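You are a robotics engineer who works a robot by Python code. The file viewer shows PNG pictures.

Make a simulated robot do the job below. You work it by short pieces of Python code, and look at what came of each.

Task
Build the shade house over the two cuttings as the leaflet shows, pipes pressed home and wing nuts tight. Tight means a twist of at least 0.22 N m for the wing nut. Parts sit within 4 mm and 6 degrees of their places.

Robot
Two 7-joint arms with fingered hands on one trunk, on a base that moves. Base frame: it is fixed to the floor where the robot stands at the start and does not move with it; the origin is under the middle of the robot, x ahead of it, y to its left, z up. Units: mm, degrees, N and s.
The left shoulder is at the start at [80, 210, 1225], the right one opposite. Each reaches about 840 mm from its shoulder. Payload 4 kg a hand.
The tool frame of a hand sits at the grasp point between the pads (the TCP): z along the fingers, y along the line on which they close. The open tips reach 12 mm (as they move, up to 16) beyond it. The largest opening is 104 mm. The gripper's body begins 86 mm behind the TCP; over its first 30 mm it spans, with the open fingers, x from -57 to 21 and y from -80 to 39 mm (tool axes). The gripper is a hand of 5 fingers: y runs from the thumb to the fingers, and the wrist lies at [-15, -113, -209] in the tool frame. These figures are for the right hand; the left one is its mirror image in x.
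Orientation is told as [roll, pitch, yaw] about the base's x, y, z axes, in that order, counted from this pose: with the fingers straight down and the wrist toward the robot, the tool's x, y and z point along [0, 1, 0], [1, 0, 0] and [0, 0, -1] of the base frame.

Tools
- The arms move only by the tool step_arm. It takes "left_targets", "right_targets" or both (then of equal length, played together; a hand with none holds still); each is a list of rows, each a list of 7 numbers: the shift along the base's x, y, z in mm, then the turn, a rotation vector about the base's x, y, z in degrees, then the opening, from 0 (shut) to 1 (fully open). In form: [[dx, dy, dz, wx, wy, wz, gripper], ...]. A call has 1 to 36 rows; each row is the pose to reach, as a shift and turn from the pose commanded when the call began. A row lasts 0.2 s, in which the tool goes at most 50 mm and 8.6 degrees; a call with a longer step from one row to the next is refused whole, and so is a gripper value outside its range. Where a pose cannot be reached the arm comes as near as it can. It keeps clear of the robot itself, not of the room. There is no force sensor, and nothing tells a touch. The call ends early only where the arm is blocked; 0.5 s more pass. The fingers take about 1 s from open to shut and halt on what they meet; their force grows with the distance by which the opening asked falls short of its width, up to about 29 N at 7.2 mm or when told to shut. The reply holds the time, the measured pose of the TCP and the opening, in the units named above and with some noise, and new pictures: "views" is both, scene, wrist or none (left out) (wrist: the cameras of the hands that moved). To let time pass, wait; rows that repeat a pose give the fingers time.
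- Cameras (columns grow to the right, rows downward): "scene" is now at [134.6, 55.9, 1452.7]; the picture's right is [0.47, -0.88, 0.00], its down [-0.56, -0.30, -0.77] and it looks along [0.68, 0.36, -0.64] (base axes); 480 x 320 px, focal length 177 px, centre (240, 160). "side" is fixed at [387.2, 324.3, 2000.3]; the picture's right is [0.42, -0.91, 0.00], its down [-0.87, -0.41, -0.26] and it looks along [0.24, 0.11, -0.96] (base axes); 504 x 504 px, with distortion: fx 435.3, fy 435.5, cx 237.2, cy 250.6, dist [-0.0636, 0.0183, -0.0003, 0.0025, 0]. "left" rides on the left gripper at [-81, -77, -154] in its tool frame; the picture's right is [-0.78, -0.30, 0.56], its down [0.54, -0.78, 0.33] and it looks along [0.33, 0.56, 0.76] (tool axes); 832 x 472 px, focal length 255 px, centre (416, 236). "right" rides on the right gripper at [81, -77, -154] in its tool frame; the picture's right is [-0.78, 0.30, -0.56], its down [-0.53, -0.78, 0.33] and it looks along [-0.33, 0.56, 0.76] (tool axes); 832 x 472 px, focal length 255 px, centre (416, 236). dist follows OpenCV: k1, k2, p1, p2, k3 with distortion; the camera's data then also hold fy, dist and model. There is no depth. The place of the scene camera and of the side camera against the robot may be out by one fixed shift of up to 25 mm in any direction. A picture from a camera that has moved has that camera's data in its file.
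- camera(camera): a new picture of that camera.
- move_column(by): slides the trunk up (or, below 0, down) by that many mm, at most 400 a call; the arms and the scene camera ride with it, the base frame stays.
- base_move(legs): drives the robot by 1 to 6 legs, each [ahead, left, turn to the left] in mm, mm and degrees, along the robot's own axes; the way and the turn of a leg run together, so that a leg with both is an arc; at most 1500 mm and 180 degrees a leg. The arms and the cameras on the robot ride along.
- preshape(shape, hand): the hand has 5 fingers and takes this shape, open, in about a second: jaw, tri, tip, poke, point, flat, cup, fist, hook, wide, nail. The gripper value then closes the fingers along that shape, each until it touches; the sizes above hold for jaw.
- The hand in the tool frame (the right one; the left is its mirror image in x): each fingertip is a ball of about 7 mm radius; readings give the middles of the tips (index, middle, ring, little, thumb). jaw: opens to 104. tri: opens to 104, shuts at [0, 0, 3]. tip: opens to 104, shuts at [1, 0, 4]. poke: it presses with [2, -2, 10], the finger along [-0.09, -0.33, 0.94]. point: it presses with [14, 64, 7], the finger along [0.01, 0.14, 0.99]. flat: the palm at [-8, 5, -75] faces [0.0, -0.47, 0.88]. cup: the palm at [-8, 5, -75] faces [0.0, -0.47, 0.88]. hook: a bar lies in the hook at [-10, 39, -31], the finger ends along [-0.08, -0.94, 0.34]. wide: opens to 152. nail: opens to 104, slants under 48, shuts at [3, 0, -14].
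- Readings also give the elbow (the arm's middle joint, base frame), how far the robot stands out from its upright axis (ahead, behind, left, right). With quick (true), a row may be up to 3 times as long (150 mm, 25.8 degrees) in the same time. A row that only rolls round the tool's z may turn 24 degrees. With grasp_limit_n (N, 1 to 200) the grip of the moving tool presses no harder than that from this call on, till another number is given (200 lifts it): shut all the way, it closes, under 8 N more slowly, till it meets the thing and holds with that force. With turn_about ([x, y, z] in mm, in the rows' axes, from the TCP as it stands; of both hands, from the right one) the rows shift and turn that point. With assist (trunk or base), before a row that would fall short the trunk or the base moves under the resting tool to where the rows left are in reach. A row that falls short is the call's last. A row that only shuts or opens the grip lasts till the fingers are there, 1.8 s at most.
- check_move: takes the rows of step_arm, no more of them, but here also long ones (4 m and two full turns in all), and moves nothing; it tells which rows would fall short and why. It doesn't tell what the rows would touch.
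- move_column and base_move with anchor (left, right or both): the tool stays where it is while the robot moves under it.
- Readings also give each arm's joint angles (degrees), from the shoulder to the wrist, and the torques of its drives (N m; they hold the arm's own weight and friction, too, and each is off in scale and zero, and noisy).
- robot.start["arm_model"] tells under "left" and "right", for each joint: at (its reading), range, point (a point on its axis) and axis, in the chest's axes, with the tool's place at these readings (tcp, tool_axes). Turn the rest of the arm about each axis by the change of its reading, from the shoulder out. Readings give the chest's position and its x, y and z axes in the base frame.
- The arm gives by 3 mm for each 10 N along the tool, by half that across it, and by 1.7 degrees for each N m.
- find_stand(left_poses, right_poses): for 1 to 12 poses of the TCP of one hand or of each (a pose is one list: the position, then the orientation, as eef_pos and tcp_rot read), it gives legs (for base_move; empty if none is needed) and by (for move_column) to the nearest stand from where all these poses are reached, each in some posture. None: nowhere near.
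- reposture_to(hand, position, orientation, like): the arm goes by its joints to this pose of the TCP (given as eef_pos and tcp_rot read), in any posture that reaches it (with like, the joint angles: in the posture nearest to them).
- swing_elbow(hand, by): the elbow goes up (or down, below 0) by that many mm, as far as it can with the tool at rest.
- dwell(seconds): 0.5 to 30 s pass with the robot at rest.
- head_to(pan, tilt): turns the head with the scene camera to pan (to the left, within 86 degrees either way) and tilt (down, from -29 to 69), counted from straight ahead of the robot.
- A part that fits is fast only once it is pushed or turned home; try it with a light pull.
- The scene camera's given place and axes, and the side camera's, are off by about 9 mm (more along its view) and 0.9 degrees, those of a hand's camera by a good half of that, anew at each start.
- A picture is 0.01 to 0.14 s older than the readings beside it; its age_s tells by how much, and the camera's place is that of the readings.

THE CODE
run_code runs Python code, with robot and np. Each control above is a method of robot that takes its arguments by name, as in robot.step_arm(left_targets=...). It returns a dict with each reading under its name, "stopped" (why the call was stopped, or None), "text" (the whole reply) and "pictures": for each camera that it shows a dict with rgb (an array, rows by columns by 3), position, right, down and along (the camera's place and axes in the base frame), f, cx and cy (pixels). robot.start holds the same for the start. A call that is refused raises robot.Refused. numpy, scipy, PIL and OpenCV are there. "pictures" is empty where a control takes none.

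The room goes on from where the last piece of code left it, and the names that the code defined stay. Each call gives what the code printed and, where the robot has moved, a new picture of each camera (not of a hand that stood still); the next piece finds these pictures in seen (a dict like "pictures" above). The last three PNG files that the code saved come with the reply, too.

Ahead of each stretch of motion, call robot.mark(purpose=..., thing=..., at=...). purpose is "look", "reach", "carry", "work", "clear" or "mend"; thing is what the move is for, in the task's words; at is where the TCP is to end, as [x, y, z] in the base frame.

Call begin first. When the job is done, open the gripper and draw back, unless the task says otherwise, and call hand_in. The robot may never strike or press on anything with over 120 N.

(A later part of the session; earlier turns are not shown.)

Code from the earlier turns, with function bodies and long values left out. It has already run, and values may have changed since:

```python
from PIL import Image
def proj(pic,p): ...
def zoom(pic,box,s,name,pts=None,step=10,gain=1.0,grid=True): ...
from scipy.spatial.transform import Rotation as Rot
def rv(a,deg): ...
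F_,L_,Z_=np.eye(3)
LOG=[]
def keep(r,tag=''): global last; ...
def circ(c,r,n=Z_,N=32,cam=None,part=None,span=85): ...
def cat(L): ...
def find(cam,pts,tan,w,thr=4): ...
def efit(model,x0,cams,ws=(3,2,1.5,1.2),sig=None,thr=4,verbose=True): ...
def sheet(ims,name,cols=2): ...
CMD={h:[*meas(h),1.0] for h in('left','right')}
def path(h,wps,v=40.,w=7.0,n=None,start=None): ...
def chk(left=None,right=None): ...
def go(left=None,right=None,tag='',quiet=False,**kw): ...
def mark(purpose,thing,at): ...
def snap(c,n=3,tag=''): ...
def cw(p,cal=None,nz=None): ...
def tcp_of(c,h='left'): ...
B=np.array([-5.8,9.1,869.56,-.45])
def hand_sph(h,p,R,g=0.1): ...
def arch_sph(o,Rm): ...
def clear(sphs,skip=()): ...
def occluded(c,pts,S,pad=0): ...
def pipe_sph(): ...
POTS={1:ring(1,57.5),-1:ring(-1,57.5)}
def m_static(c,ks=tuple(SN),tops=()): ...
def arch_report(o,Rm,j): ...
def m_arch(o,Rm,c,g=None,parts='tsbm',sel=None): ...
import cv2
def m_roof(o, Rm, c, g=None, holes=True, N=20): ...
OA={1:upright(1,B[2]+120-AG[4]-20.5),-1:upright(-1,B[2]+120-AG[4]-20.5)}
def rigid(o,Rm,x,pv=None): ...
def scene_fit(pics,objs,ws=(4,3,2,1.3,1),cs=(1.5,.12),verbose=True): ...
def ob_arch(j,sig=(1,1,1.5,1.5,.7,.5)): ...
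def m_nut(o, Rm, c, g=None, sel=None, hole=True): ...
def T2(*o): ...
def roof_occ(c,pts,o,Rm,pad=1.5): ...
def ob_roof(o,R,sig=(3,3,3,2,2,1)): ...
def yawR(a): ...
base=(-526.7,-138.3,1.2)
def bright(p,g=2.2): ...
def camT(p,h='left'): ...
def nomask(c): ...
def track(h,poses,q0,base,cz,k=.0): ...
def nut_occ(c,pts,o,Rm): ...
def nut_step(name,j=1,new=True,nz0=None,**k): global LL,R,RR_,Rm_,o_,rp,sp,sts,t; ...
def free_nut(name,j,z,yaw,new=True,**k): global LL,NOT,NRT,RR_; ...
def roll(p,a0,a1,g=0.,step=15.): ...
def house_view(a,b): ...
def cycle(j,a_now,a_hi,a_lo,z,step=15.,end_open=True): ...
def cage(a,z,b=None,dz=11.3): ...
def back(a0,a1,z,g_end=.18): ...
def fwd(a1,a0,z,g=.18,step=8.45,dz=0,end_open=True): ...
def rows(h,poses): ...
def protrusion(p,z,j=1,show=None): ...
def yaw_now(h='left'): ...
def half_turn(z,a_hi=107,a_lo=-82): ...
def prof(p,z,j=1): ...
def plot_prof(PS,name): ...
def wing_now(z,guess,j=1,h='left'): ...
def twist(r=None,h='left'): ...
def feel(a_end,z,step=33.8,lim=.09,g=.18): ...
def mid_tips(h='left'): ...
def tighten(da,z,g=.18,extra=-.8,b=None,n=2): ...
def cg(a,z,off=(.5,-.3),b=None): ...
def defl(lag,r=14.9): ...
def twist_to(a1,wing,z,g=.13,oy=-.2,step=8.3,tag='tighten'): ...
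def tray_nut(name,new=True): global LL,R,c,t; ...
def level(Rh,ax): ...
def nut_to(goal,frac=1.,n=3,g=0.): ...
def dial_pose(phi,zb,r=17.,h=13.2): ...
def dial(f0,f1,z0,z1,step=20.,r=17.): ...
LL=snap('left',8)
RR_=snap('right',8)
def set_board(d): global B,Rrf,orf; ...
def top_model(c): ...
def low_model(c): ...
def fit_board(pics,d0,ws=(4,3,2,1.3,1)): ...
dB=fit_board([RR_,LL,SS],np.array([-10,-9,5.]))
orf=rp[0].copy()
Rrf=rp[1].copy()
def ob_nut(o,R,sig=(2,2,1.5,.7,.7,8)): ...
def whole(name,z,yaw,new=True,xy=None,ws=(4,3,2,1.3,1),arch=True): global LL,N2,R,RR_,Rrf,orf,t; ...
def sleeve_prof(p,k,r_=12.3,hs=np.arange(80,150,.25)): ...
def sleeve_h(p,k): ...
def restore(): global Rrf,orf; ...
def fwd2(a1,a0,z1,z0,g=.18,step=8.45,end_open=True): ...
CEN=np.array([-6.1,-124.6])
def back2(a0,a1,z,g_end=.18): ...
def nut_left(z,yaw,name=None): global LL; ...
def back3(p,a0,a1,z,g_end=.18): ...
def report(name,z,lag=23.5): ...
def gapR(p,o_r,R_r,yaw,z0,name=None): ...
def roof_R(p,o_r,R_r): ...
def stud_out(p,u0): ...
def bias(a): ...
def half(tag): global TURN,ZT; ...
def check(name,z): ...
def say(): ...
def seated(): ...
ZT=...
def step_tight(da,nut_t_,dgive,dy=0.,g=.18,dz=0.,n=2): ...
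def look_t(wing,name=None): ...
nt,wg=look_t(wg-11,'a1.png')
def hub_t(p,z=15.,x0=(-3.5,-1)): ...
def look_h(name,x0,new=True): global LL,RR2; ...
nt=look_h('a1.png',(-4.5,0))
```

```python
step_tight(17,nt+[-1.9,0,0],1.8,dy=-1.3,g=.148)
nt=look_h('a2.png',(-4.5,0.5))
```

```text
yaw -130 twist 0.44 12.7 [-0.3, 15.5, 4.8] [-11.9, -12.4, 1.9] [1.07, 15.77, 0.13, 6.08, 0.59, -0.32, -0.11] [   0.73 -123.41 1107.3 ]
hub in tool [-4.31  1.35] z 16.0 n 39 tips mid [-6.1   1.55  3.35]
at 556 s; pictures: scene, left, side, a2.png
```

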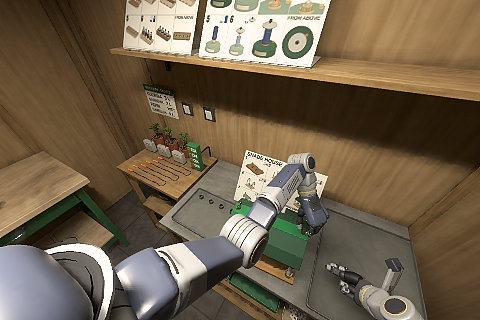

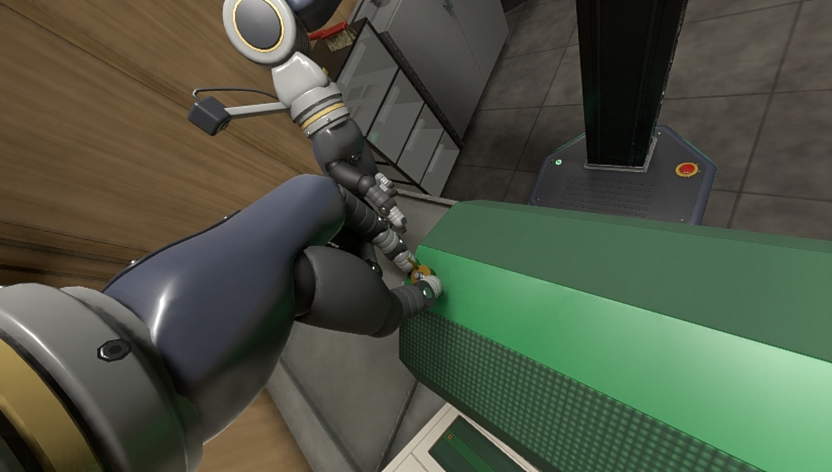

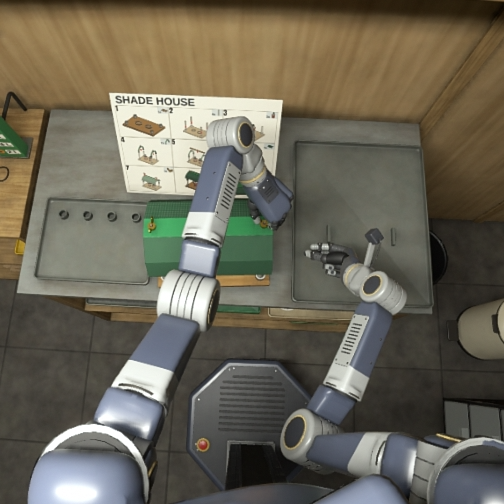

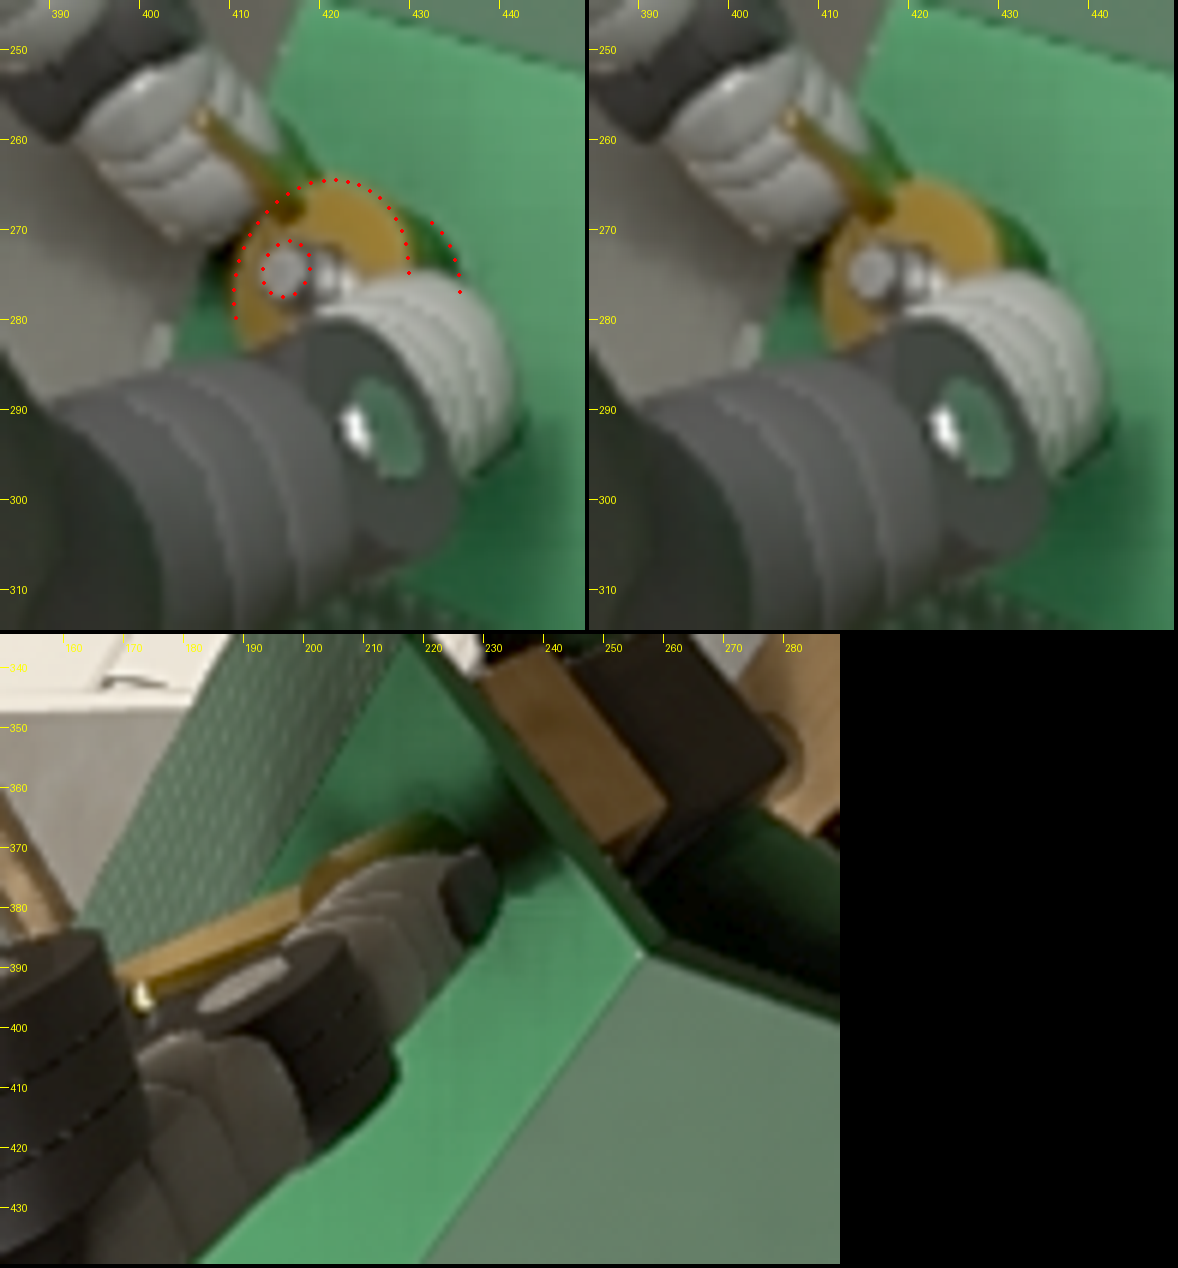

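```python
r_load=last
p0,Rc,_=CMD['left'];a0=yaw_now();have=np.array([-4.6,1.,0]);C_=p0+Rc@have;want=np.array([0,-.5,0])
P_=[(C_-yawR(a0+28*f)@(have+(want-have)*f),yawR(a0+28*f),.148) for f in(.25,.5,.75,1)]
p1,R1_,_=P_[-1];P_+=[(p1,R1_,.148),(p1,R1_,.5)]
pe=np.array([-185.,70,1215])
PL=path('left',[(p1+[0,0,26],yawR(a0+30),.6),([-60,-70,1185],yawR(-60),.9),(pe,yawR(-5),1.)],start=(p1,R1_,.5),v=38)
print(len(P_+PL));clear([hand_sph('left',p+[3,0,2],R_,g) for p,R_,g in PL[2:]],skip=('ridge','archR','archL'));ck=chk(left=P_+PL)
print([x for x in track('left',PL,last['left_joint angles'],base,1457,k=1)][-1])
```

```text
22
{'roof': (54, 0, 1)}
every row is in reach
left fingertips at the last pose, as now bent (base frame): [[470.0, 519.0, 1212.0], [449.0, 521.0, 1267.0], [442.0, 536.0, 1275.0], [437.0, 546.0, 1281.0], [447.0, 499.0, 1215.0]]
(True, 3, [19, 8, -12, 141, 10, -112, -6], [-435, 82, 1158])
at 556 s; pictures: scene, side
```

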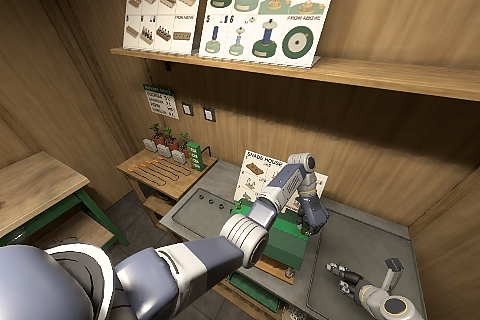

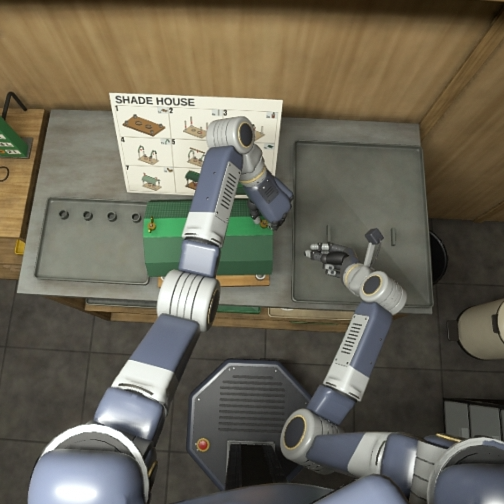

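```python
pe=np.array([-125.,305,1025])
PL=path('left',[(p1+[0,0,26],yawR(a0+30),.6),([-45,-40,1175],yawR(-80),.8),([-100,170,1160],yawR(-60),1.),(pe,yawR(-52),1.)],start=(p1,R1_,.5),v=44)
def d_house(P):
    Q=(P-orf)@Rrf;return np.linalg.norm(np.maximum(np.abs(Q-[0,0,-100])-[115,150,125],0),axis=1)
print(len(P_+PL),[round((d_house(S[:,:3])-S[:,3]).min()) for S in [hand_sph('left',p+[3,0,2],R_,g) for p,R_,g in PL]])
print([x[1] for x in track('left',PL,last['left_joint angles'],base,1457,k=1)]);ck=chk(left=P_+PL)
if 'every row is in reach' in ck['text']:
    mark('clear','second wing nut',pe);r=go(left=P_+PL,tag='left away')
```

```text
21 [0, 23, 40, 48, 48, 46, 43, 40, 36, 29, 18, 39, 64, 85, 95]
[10, 8, 5, 3, 2, 1, 1, 1, 1, 1, 3, 7, 11, 16, 19]
every row is in reach
left fingertips at the last pose, as now bent (base frame): [[435.0, 746.0, 1022.0], [422.0, 763.0, 1077.0], [428.0, 779.0, 1085.0], [432.0, 789.0, 1091.0], [405.0, 750.0, 1025.0]]
left at [-121.41  305.09 1027.9 ] off [3.59 0.09 2.9 ] rot off [0.19 0.4  0.  ] open 91.1 q [55, 30, -9, 66, 41, -101, -94]
at 562 s; pictures: scene, left, side
```

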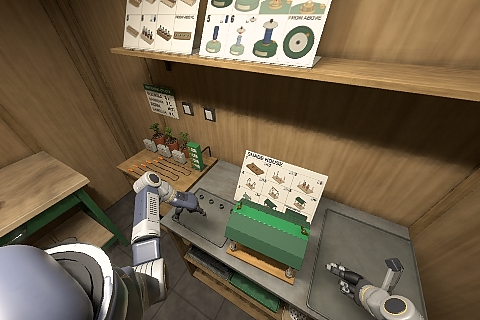

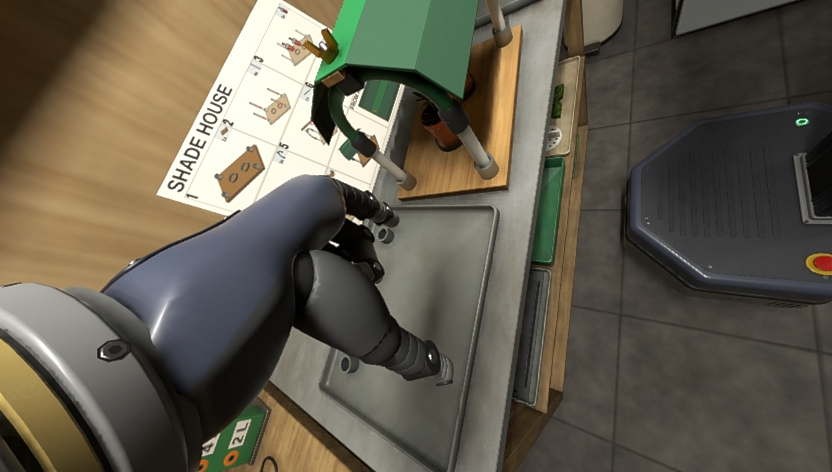

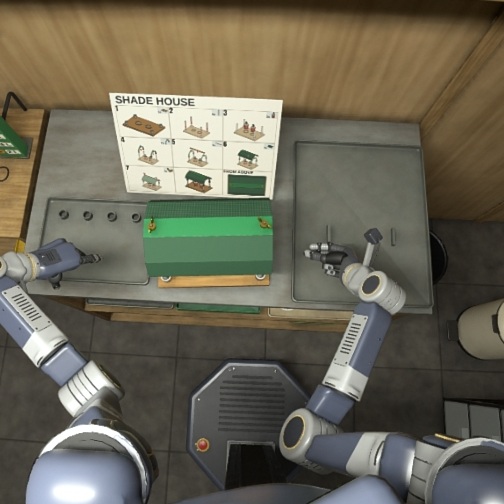

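```python
nzr=RR_['nz'].copy();LL=snap('left',14);RR_=snap('right',16);SS=snap('side',10);SC_=snap('scene',10);RR_['nz']=nzr;LL['nz']=np.zeros(6)
orf_k,Rrf_k=orf.copy(),Rrf.copy()
dB=fit_board([RR_,LL,SS],dB.copy())
orf,Rrf=orf_k,Rrf_k
Qb=rv(Z_,B[3])
def inB(p): return Qb.T@(p-B[:3])
objs=[ob_roof(orf,Rrf),ob_arch(1,(2,2,1.5,1.5,1.2,.8)),ob_arch(-1,(2,2,1.5,1.5,1.2,.8))]
out=scene_fit([LL,RR_,SS],objs,ws=(4,3,2,1.3,1));(orf,Rrf),OA[1],OA[-1]=out
print('roof',inB(orf),np.degrees(Rot.from_matrix(Qb.T@Rrf).as_rotvec()))
for j in(1,-1):
    print('arch',j,inB(OA[j][0]),'up',Qb.T@OA[j][1][:,2]);arch_report(*OA[j],j)
print('sleeve edges',[(k,sleeve_h(RR_,k)) for k in('FR','BR')],[(k,sleeve_h(LL,k)) for k in('FL','BL')])
def allpts(c):
    P_=np.concatenate([m_static(c)[0],m_arch(*OA[1],c)[0],m_arch(*OA[-1],c)[0]]);P_=P_[~roof_occ(c,P_,orf,Rrf,0)];return np.r_[P_,m_roof(orf,Rrf,c)[0]]
c=cw(LL);sheet([zoom(c,(295,0,535,215),4,None,pts=proj(c,allpts(c)),gain=1.7,step=20),zoom(c,(295,0,535,215),4,None,gain=1.7,step=20)],'a1.png')
c=cw(RR_);sheet([zoom(c,(150,215,450,450),3.2,None,pts=proj(c,allpts(c)),gain=1.7,step=20),zoom(c,(150,215,450,450),3.2,None,gain=1.7,step=20)],'a2.png')
sheet([zoom(SS,(100,85,300,300),4.5,None,gain=1.1,step=20),zoom(SC_,(205,140,345,300),6,None,gain=1.2,step=20)],'a3.png')
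```

```text
board [-10.74  -6.85   4.62] med 0.18 [109, 192, 66] [[-1.02  0.24 -0.19  0.03 -0.12  0.07]
 [ 1.9  -1.99  0.69 -0.09 -0.03  0.05]
 [-0.09  0.14 -0.06 -0.04 -0.02  0.02]]
med 0.20 [[-1.3, -1.2, 0.2, 0.0, -0.2, 0.1], [2.0, -1.8, -0.7, -0.8, -0.3, -0.0], [0.1, 3.3, -0.7, 0.8, -0.1, 0.4]] [('left', [2.4, -1.9, 0.5, -0.1, -0.1, 0.1], [190, 54, 120, 0]), ('right', [-2.0, 2.0, -0.5, 0.1, -0.0, 0.1], [108, 84, 0, 119]), ('side', [1.1, -0.6, -1.5, -0.1, -0.0, 0.0], [67, 206, 10, 8])]
roof [ -0.26  -1.2  221.38] [0.04 0.16 0.04]
arch 1 [  2.42 122.87 129.85] up [-0.    0.01  1.  ]
FL mouth minus pipe top [  2.56  -1.36 -20.98]
BL mouth minus pipe top [  2.66  -2.18 -20.72]
turn needed [0.5  0.14 0.34]
arch -1 [   1.1  -123.85  129.98] up [-0.01  0.    1.  ]
FR mouth minus pipe top [  1.26   0.39 -21.18]
BR mouth minus pipe top [  1.26   0.91 -20.26]
turn needed [ 0.23  0.4  -0.21]
sleeve edges [('FR', (np.float64(101.36), 60, 16)), ('BR', (np.float64(100.95), 56, 12))] [('FL', (np.float64(100.48), 96, 25)), ('BL', (np.float64(100.39), 123, 29))]
at 566 s; pictures: a1.png, a2.png, a3.png
```

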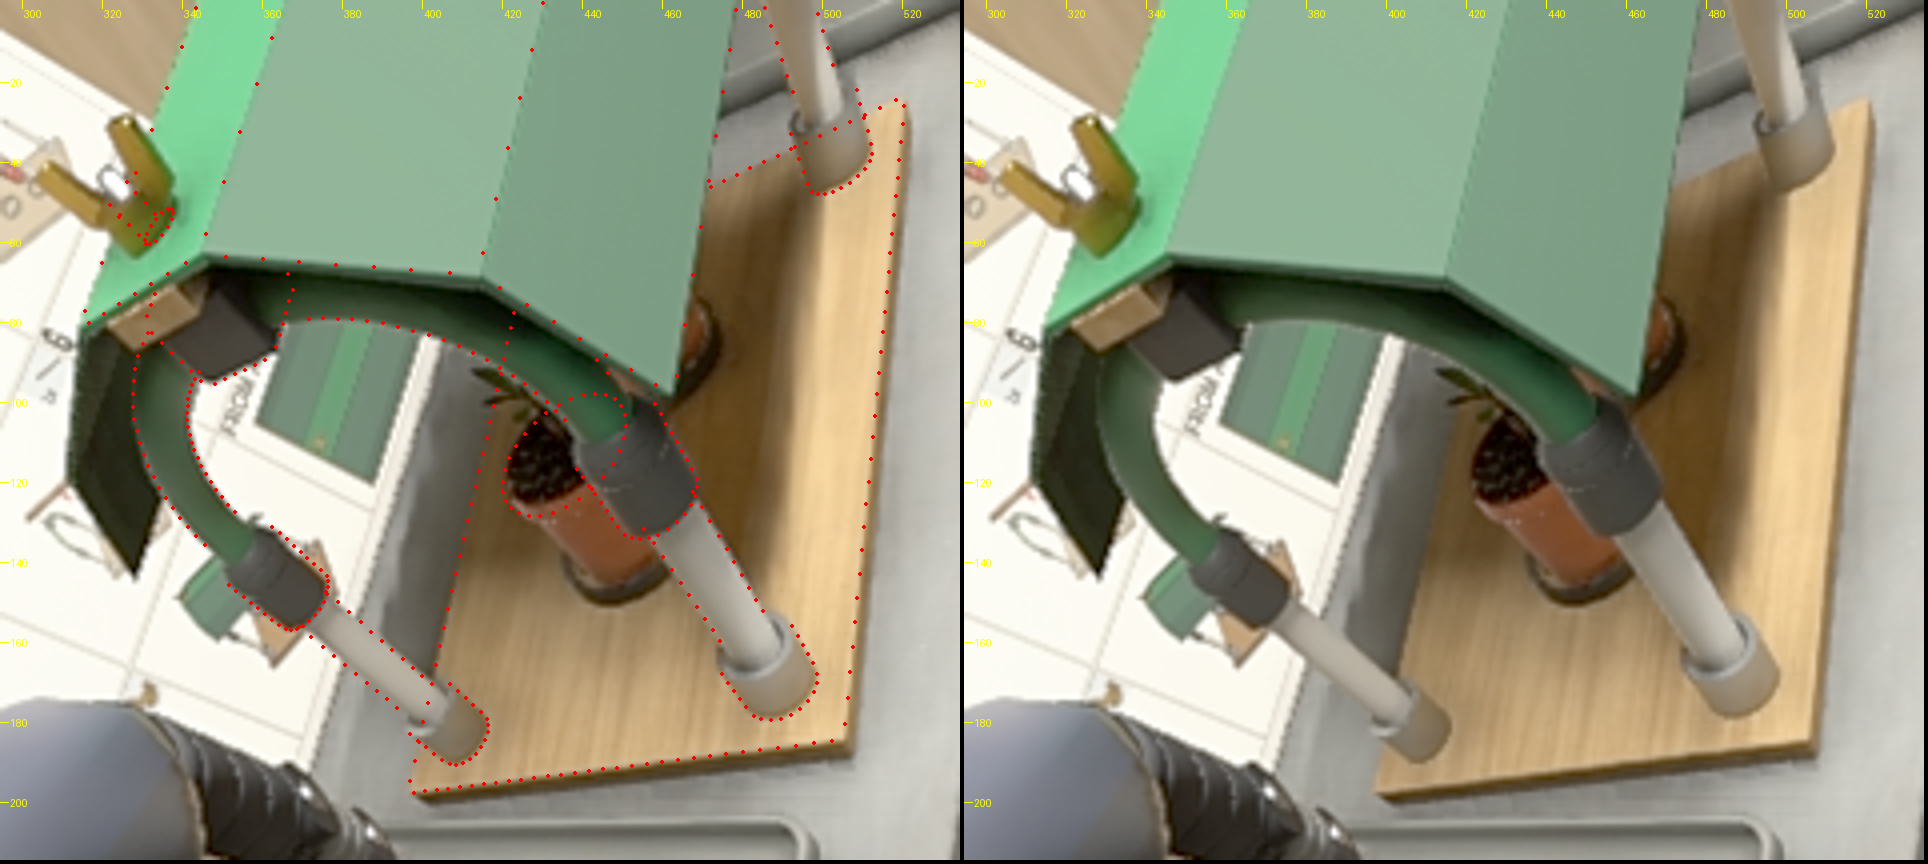

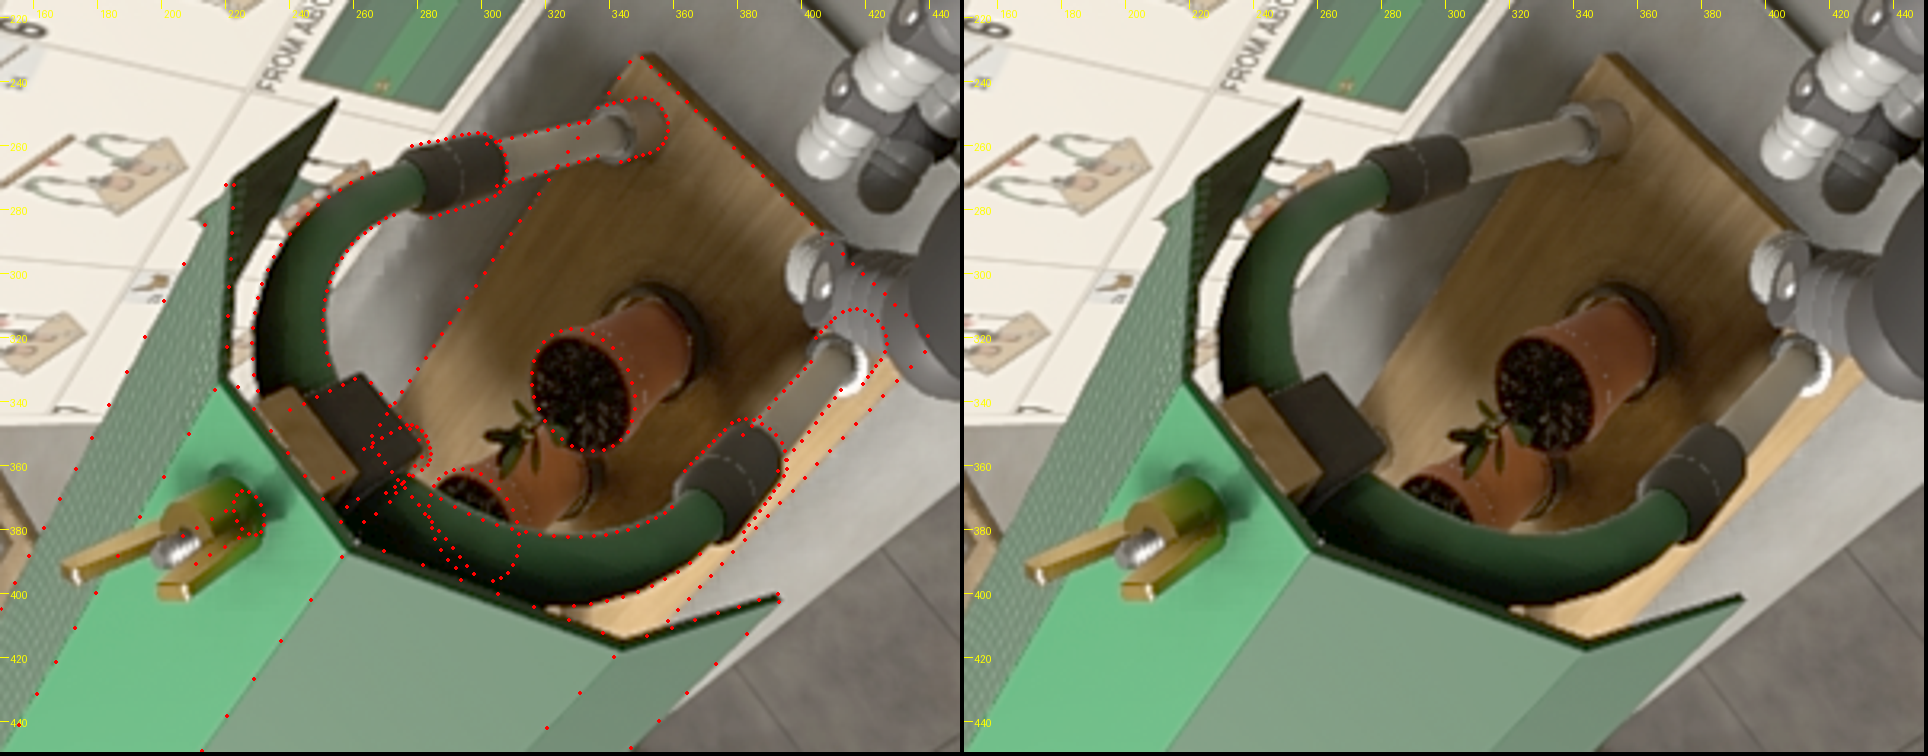

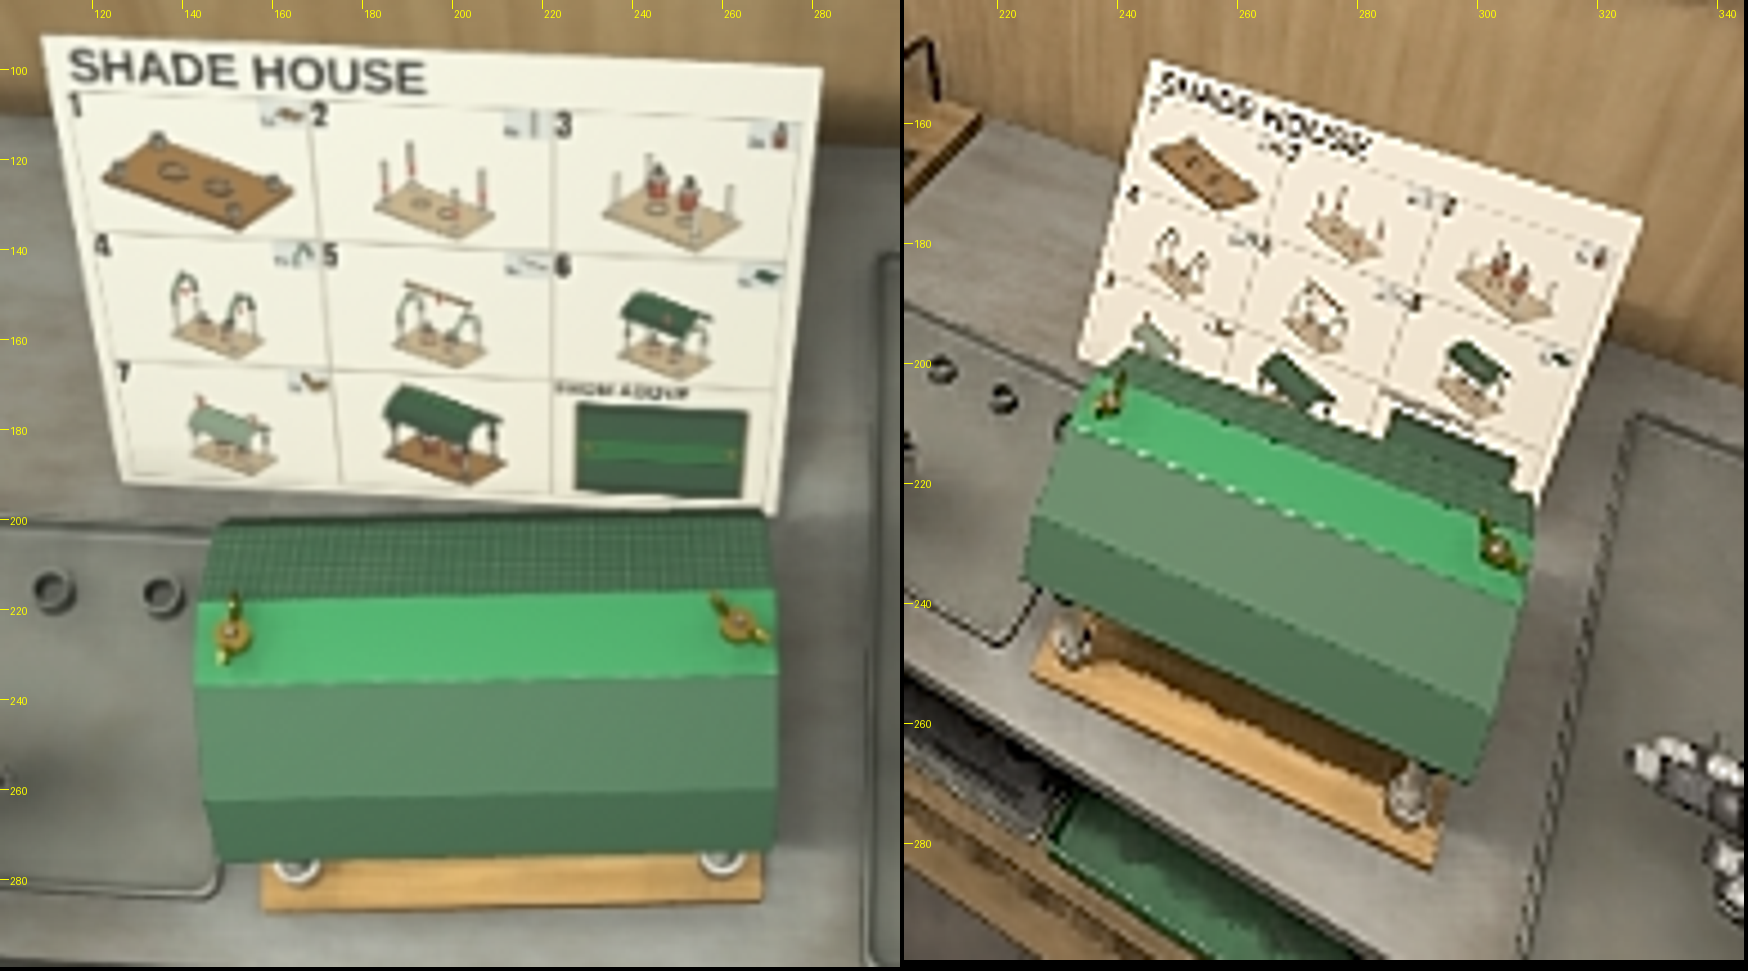

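```python
for j in(1,-1):
    cams_=[cw(RR_),cw(LL)];ks=[]
    S=np.concatenate([arch_sph(*OA[1]),arch_sph(*OA[-1]),pipe_sph()])
    def mdl(x,c):
        p_,t_=circ(POTS[j]+x,26.2,N=40);k=c.setdefault('k%d'%j,~occluded(c,p_,S,2)&~roof_occ(c,p_,orf,Rrf,2));return p_[k],t_[k]
    cams_=[c for c in cams_ if len(mdl(np.zeros(3),c)[0])>6]
    x=efit(mdl,np.zeros(3),cams_,ws=(3,2,1.3),sig=np.array([3,3,.3]),verbose=False);print('pot',j,inB(POTS[j]+x),len(cams_))
best_=[p for p in LOG if p['cam']=='left' and abs(p['rd']['time']-489.1)<.3][-1]
sheet([zoom(RR_,(170,170,340,260),5.5,None,gain=1.1,step=20),zoom(best_,(420,95,600,220),5,None,gain=1.2,step=20),zoom(LL,(330,60,420,170),6,None,gain=1.2,step=20)],'a1.png')
zoom(RR_,(290,290,390,385),10,'a2.png',gain=2.,step=20)
```

```text
pot 1 [-1.5  46.8  61.41] 2
pot -1 [  1.01 -38.59  50.31] 1
at 566 s; pictures: a1.png, a2.png
```

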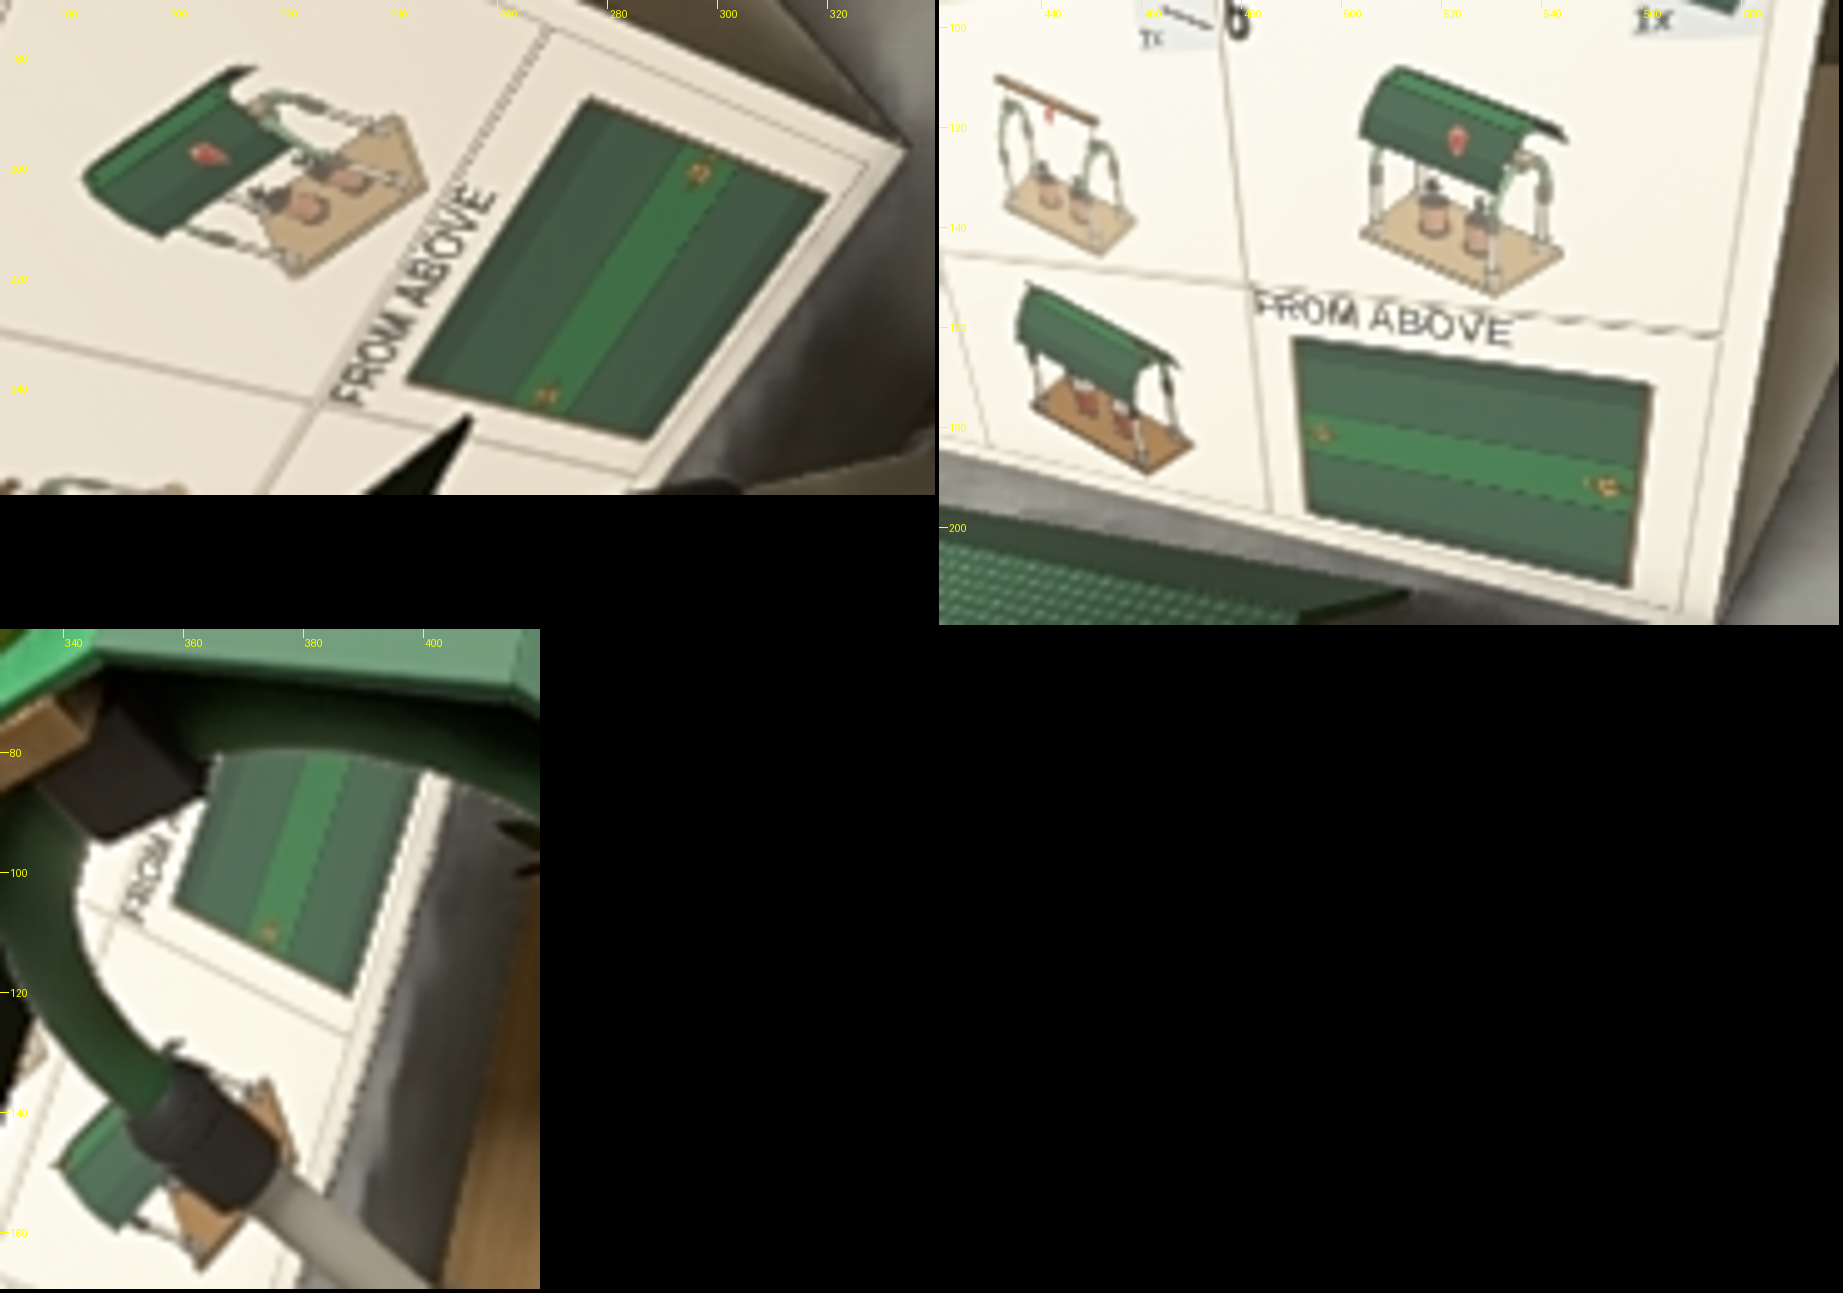

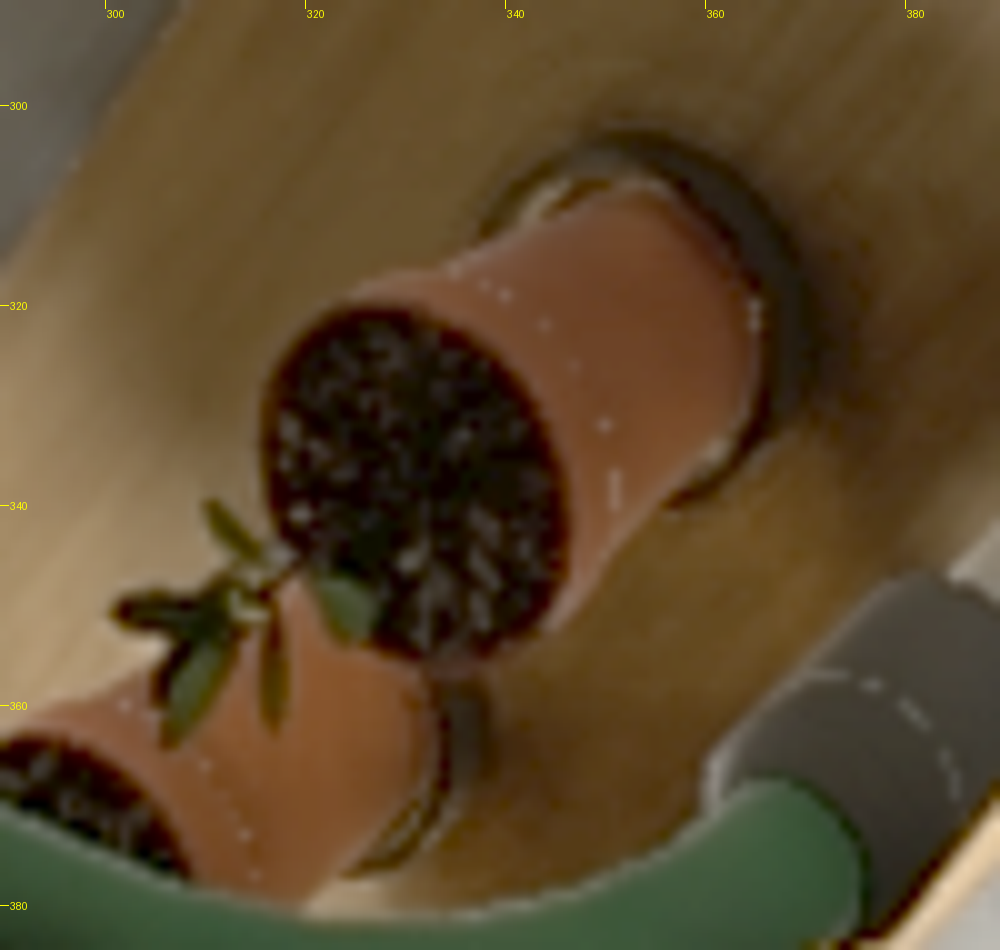

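```python
S=np.concatenate([arch_sph(*OA[1]),arch_sph(*OA[-1]),pipe_sph()])
for j,p in((-1,RR_),(1,RR_),(1,LL)):
    c=cw(p);sel={}
    def mdl(x,c):
        p_,t_=circ(POTS[j]+[x[0],x[1],0],24.5+x[2],N=44);k=sel.setdefault('k',~occluded(c,p_,S,2)&~roof_occ(c,p_,orf,Rrf,2));return p_[k],t_[k]
    x=efit(mdl,np.zeros(3),[c],ws=(3,2,1.3),sig=np.array([3,3,1.]),verbose=False);print('pot',j,p['cam'],inB(POTS[j]+[x[0],x[1],0]),'r %.1f'%(24.5+x[2]),sel['k'].sum())
pr_=CMD['right'][0]+[-75,-85,15]
PRr=path('right',[(CMD['right'][0]+[-15,-30,4],None,.3),(pr_,None,1.)],v=25)
print([round((d_house(S_[:,:3])-S_[:,3]).min()) for S_ in [hand_sph('right',p,R_,g) for p,R_,g in PRr]],[x[1] for x in track('right',PRr,last['right_joint angles'],base,1457,k=1)]);ck=chk(right=PRr)
```

```text
pot -1 right [ -0.72 -46.11  57.8 ] r 25.4 44
pot 1 right [ 1.13 50.16 57.8 ] r 24.6 15
pot 1 left [ 1.1 44.  57.8] r 25.0 23
[74, 87, 98, 106, 113, 119, 123] [28, 27, 25, 26, 26, 23, 21]
every row is in reach
right fingertips at the last pose, as now bent (base frame): [[677.0, 176.0, 1034.0], [663.0, 170.0, 1024.0], [642.0, 120.0, 1058.0], [633.0, 110.0, 1057.0], [654.0, 181.0, 1047.0]]
at 568 s; pictures: scene, side
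```

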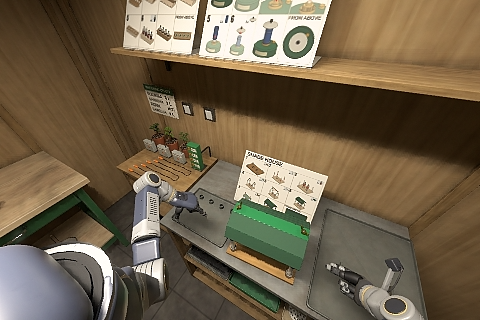

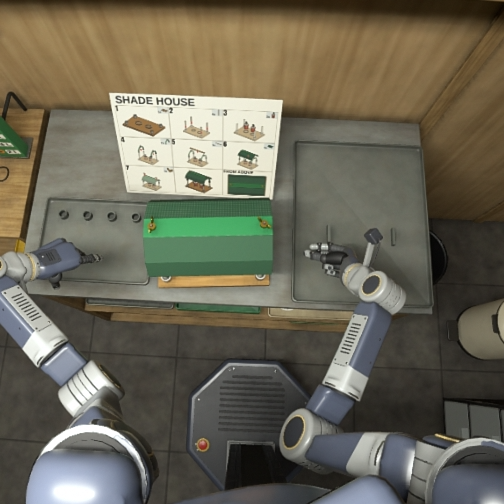

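```python
LA,SA=LL,SS
mark('clear','shade house',pr_);r=go(right=PRr,tag='right away')
LL=snap('left',14);SS=snap('side',10);RR_=snap('right',12)
for a_,b_,bx in((LA,LL,(300,0,530,205)),(SA,SS,(135,190,285,295))):
    g0=cv2.cvtColor(a_['rgb'],cv2.COLOR_RGB2GRAY)[bx[1]:bx[3],bx[0]:bx[2]].astype(np.float32);g1=cv2.cvtColor(b_['rgb'],cv2.COLOR_RGB2GRAY)[bx[1]:bx[3],bx[0]:bx[2]].astype(np.float32)
    print(a_['cam'],cv2.phaseCorrelate(g0,g1))
print(last['left_opening'],last['right_opening'],last['time'])
sheet([zoom(LL,(295,0,535,215),3.5,None,gain=1.5,step=20),zoom(RR_,(130,200,450,472),2.8,None,gain=1.5,step=20)],'a1.png')
```

```text
right at [-117.66 -323.77 1037.8 ] off [ 1.97 -0.92  0.3 ] rot off [-0.17  0.64 -0.21] open 95.4 q [-84, 24, 127, 106, 17, -83, 36]
left ((0.01701106317248957, 0.011873341104788437), 0.9940468323083571)
side ((-0.008449462833510779, 0.005776252470759857), 0.9936152651280533)
91.1 95.4 570.3
at 572 s; pictures: scene, right, side, a1.png
```

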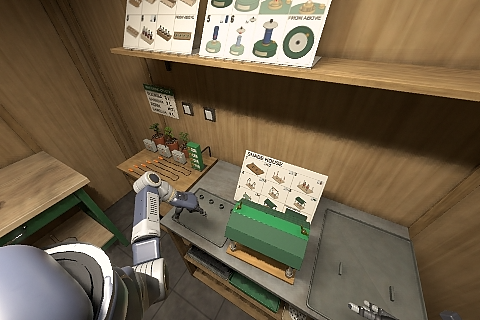

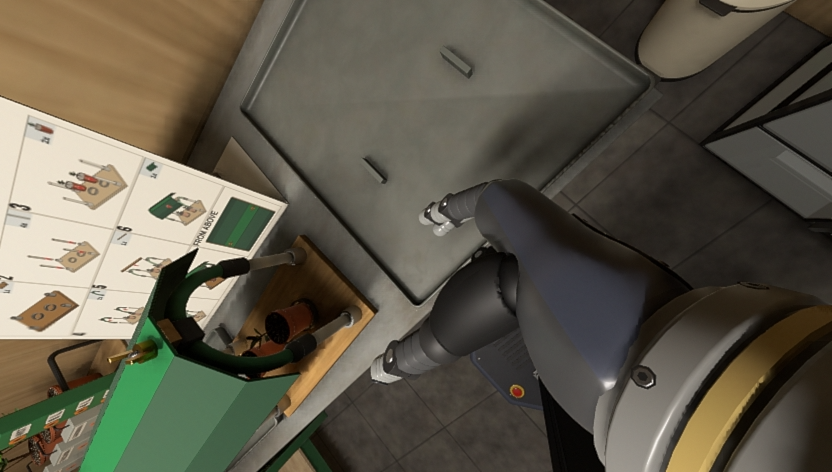

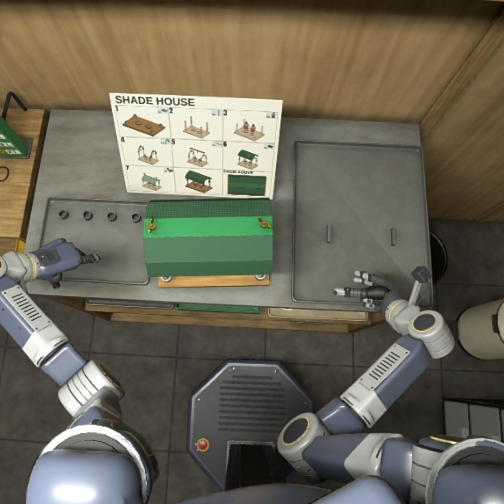

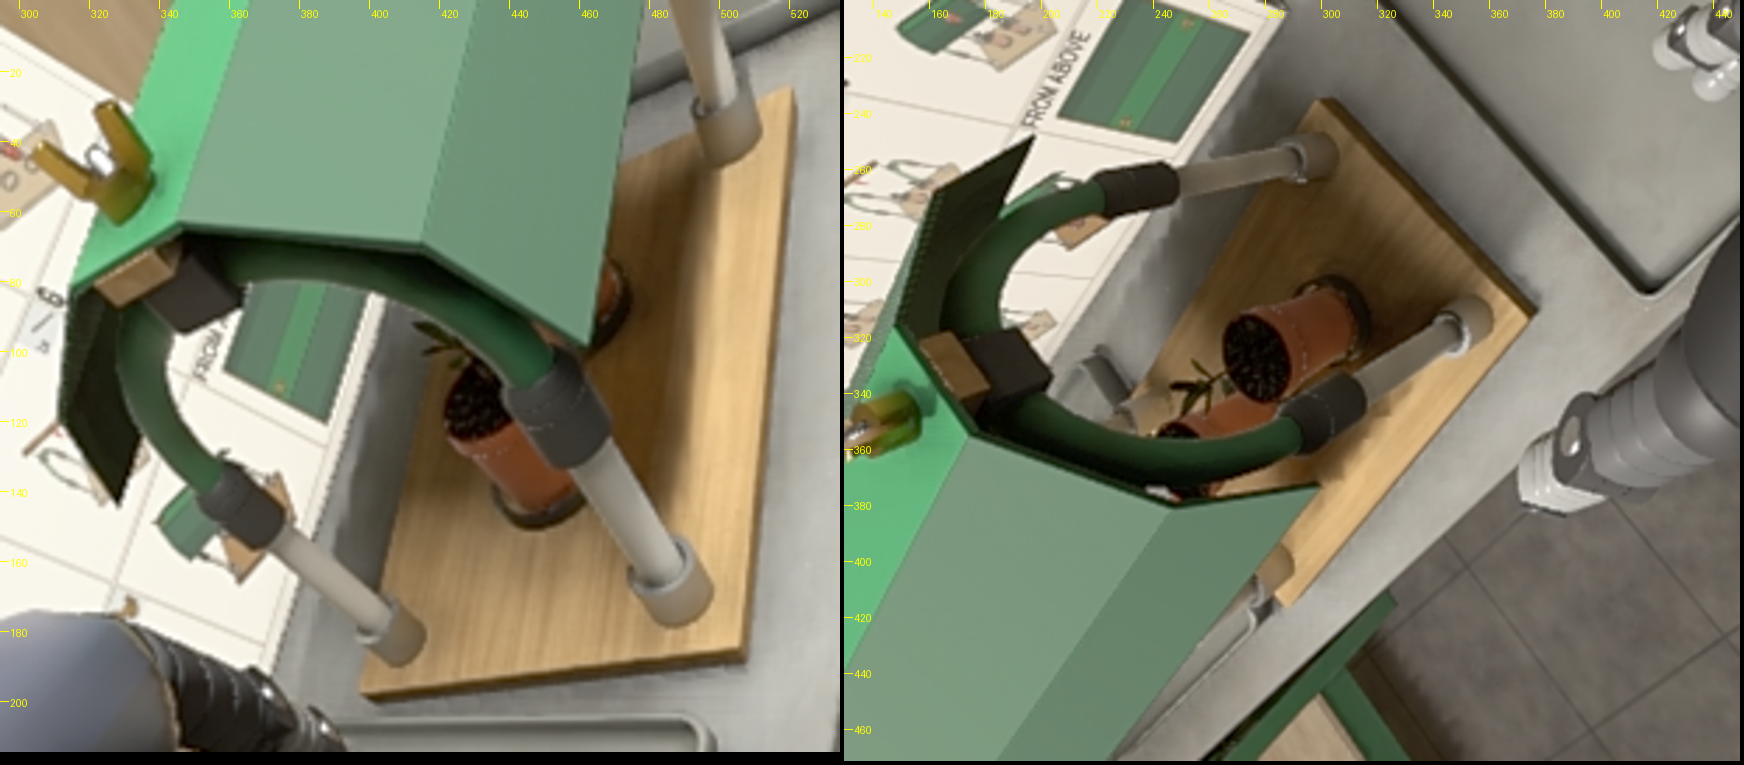

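```python
for j,yw,ps_ in((1,-6,[LL,SS]),(-1,-133,[RR_,SS])):
    for p in ps_:
        c=nomask(cw(p));best=None
        for dx in(-2,0,2):
          for dy in(-2,0,2):
            sel={};o0_=orf+Rrf@[dx,j*125+dy,0.3];Rz=rv(Z_,yw)
            x=efit(lambda x,c:m_nut(*rigid(o0_,Rz,x),c,sel=sel),np.zeros(6),[c],ws=(2.5,2,1.3,1),sig=np.array([3,3,1,.3,.3,10]),thr=2,verbose=False)
            pts,tan=m_nut(*rigid(o0_,Rz,x),c,sel=sel);e,n_,ok=find(c,pts,tan,1.5,2);sc=np.mean(ok&(np.abs(((proj(c,pts)-e)*n_).sum(1))<.6))
            if best is None or sc>best[0]: best=(sc,yw+x[5])
        print('nut',j,p['cam'],'wing yaw %.1f (left at %d) score %.2f'%(best[1],yw,best[0]))
d=np.abs(LA['rgb'].astype(float)/LA['rgb'].mean()-LL['rgb'].astype(float)/LL['rgb'].mean()).mean(2);Image.fromarray(np.clip(d*600,0,255).astype(np.uint8)).save('a2.png')
```

```text
nut 1 left wing yaw -2.9 (left at -6) score 0.67
nut 1 side wing yaw -8.0 (left at -6) score 0.83
nut -1 right wing yaw -130.8 (left at -133) score 0.71
nut -1 side wing yaw -127.1 (left at -133) score 0.80
at 572 s; pictures: a2.png
```

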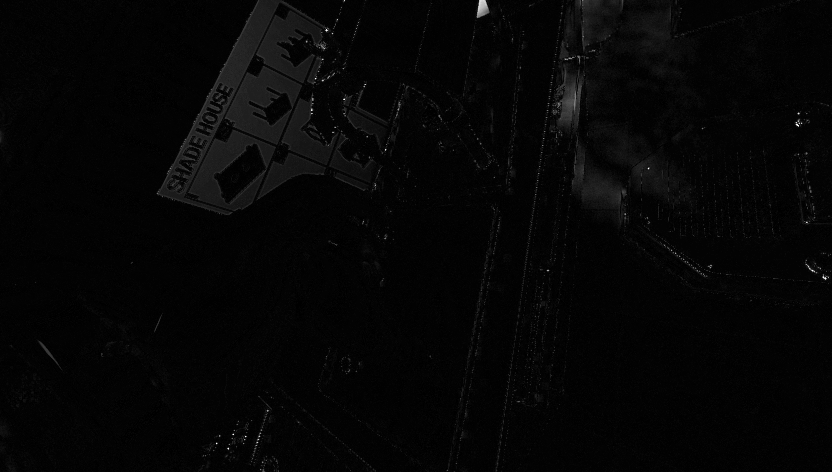

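Request:
hand_in()

```text
Handed in.
```

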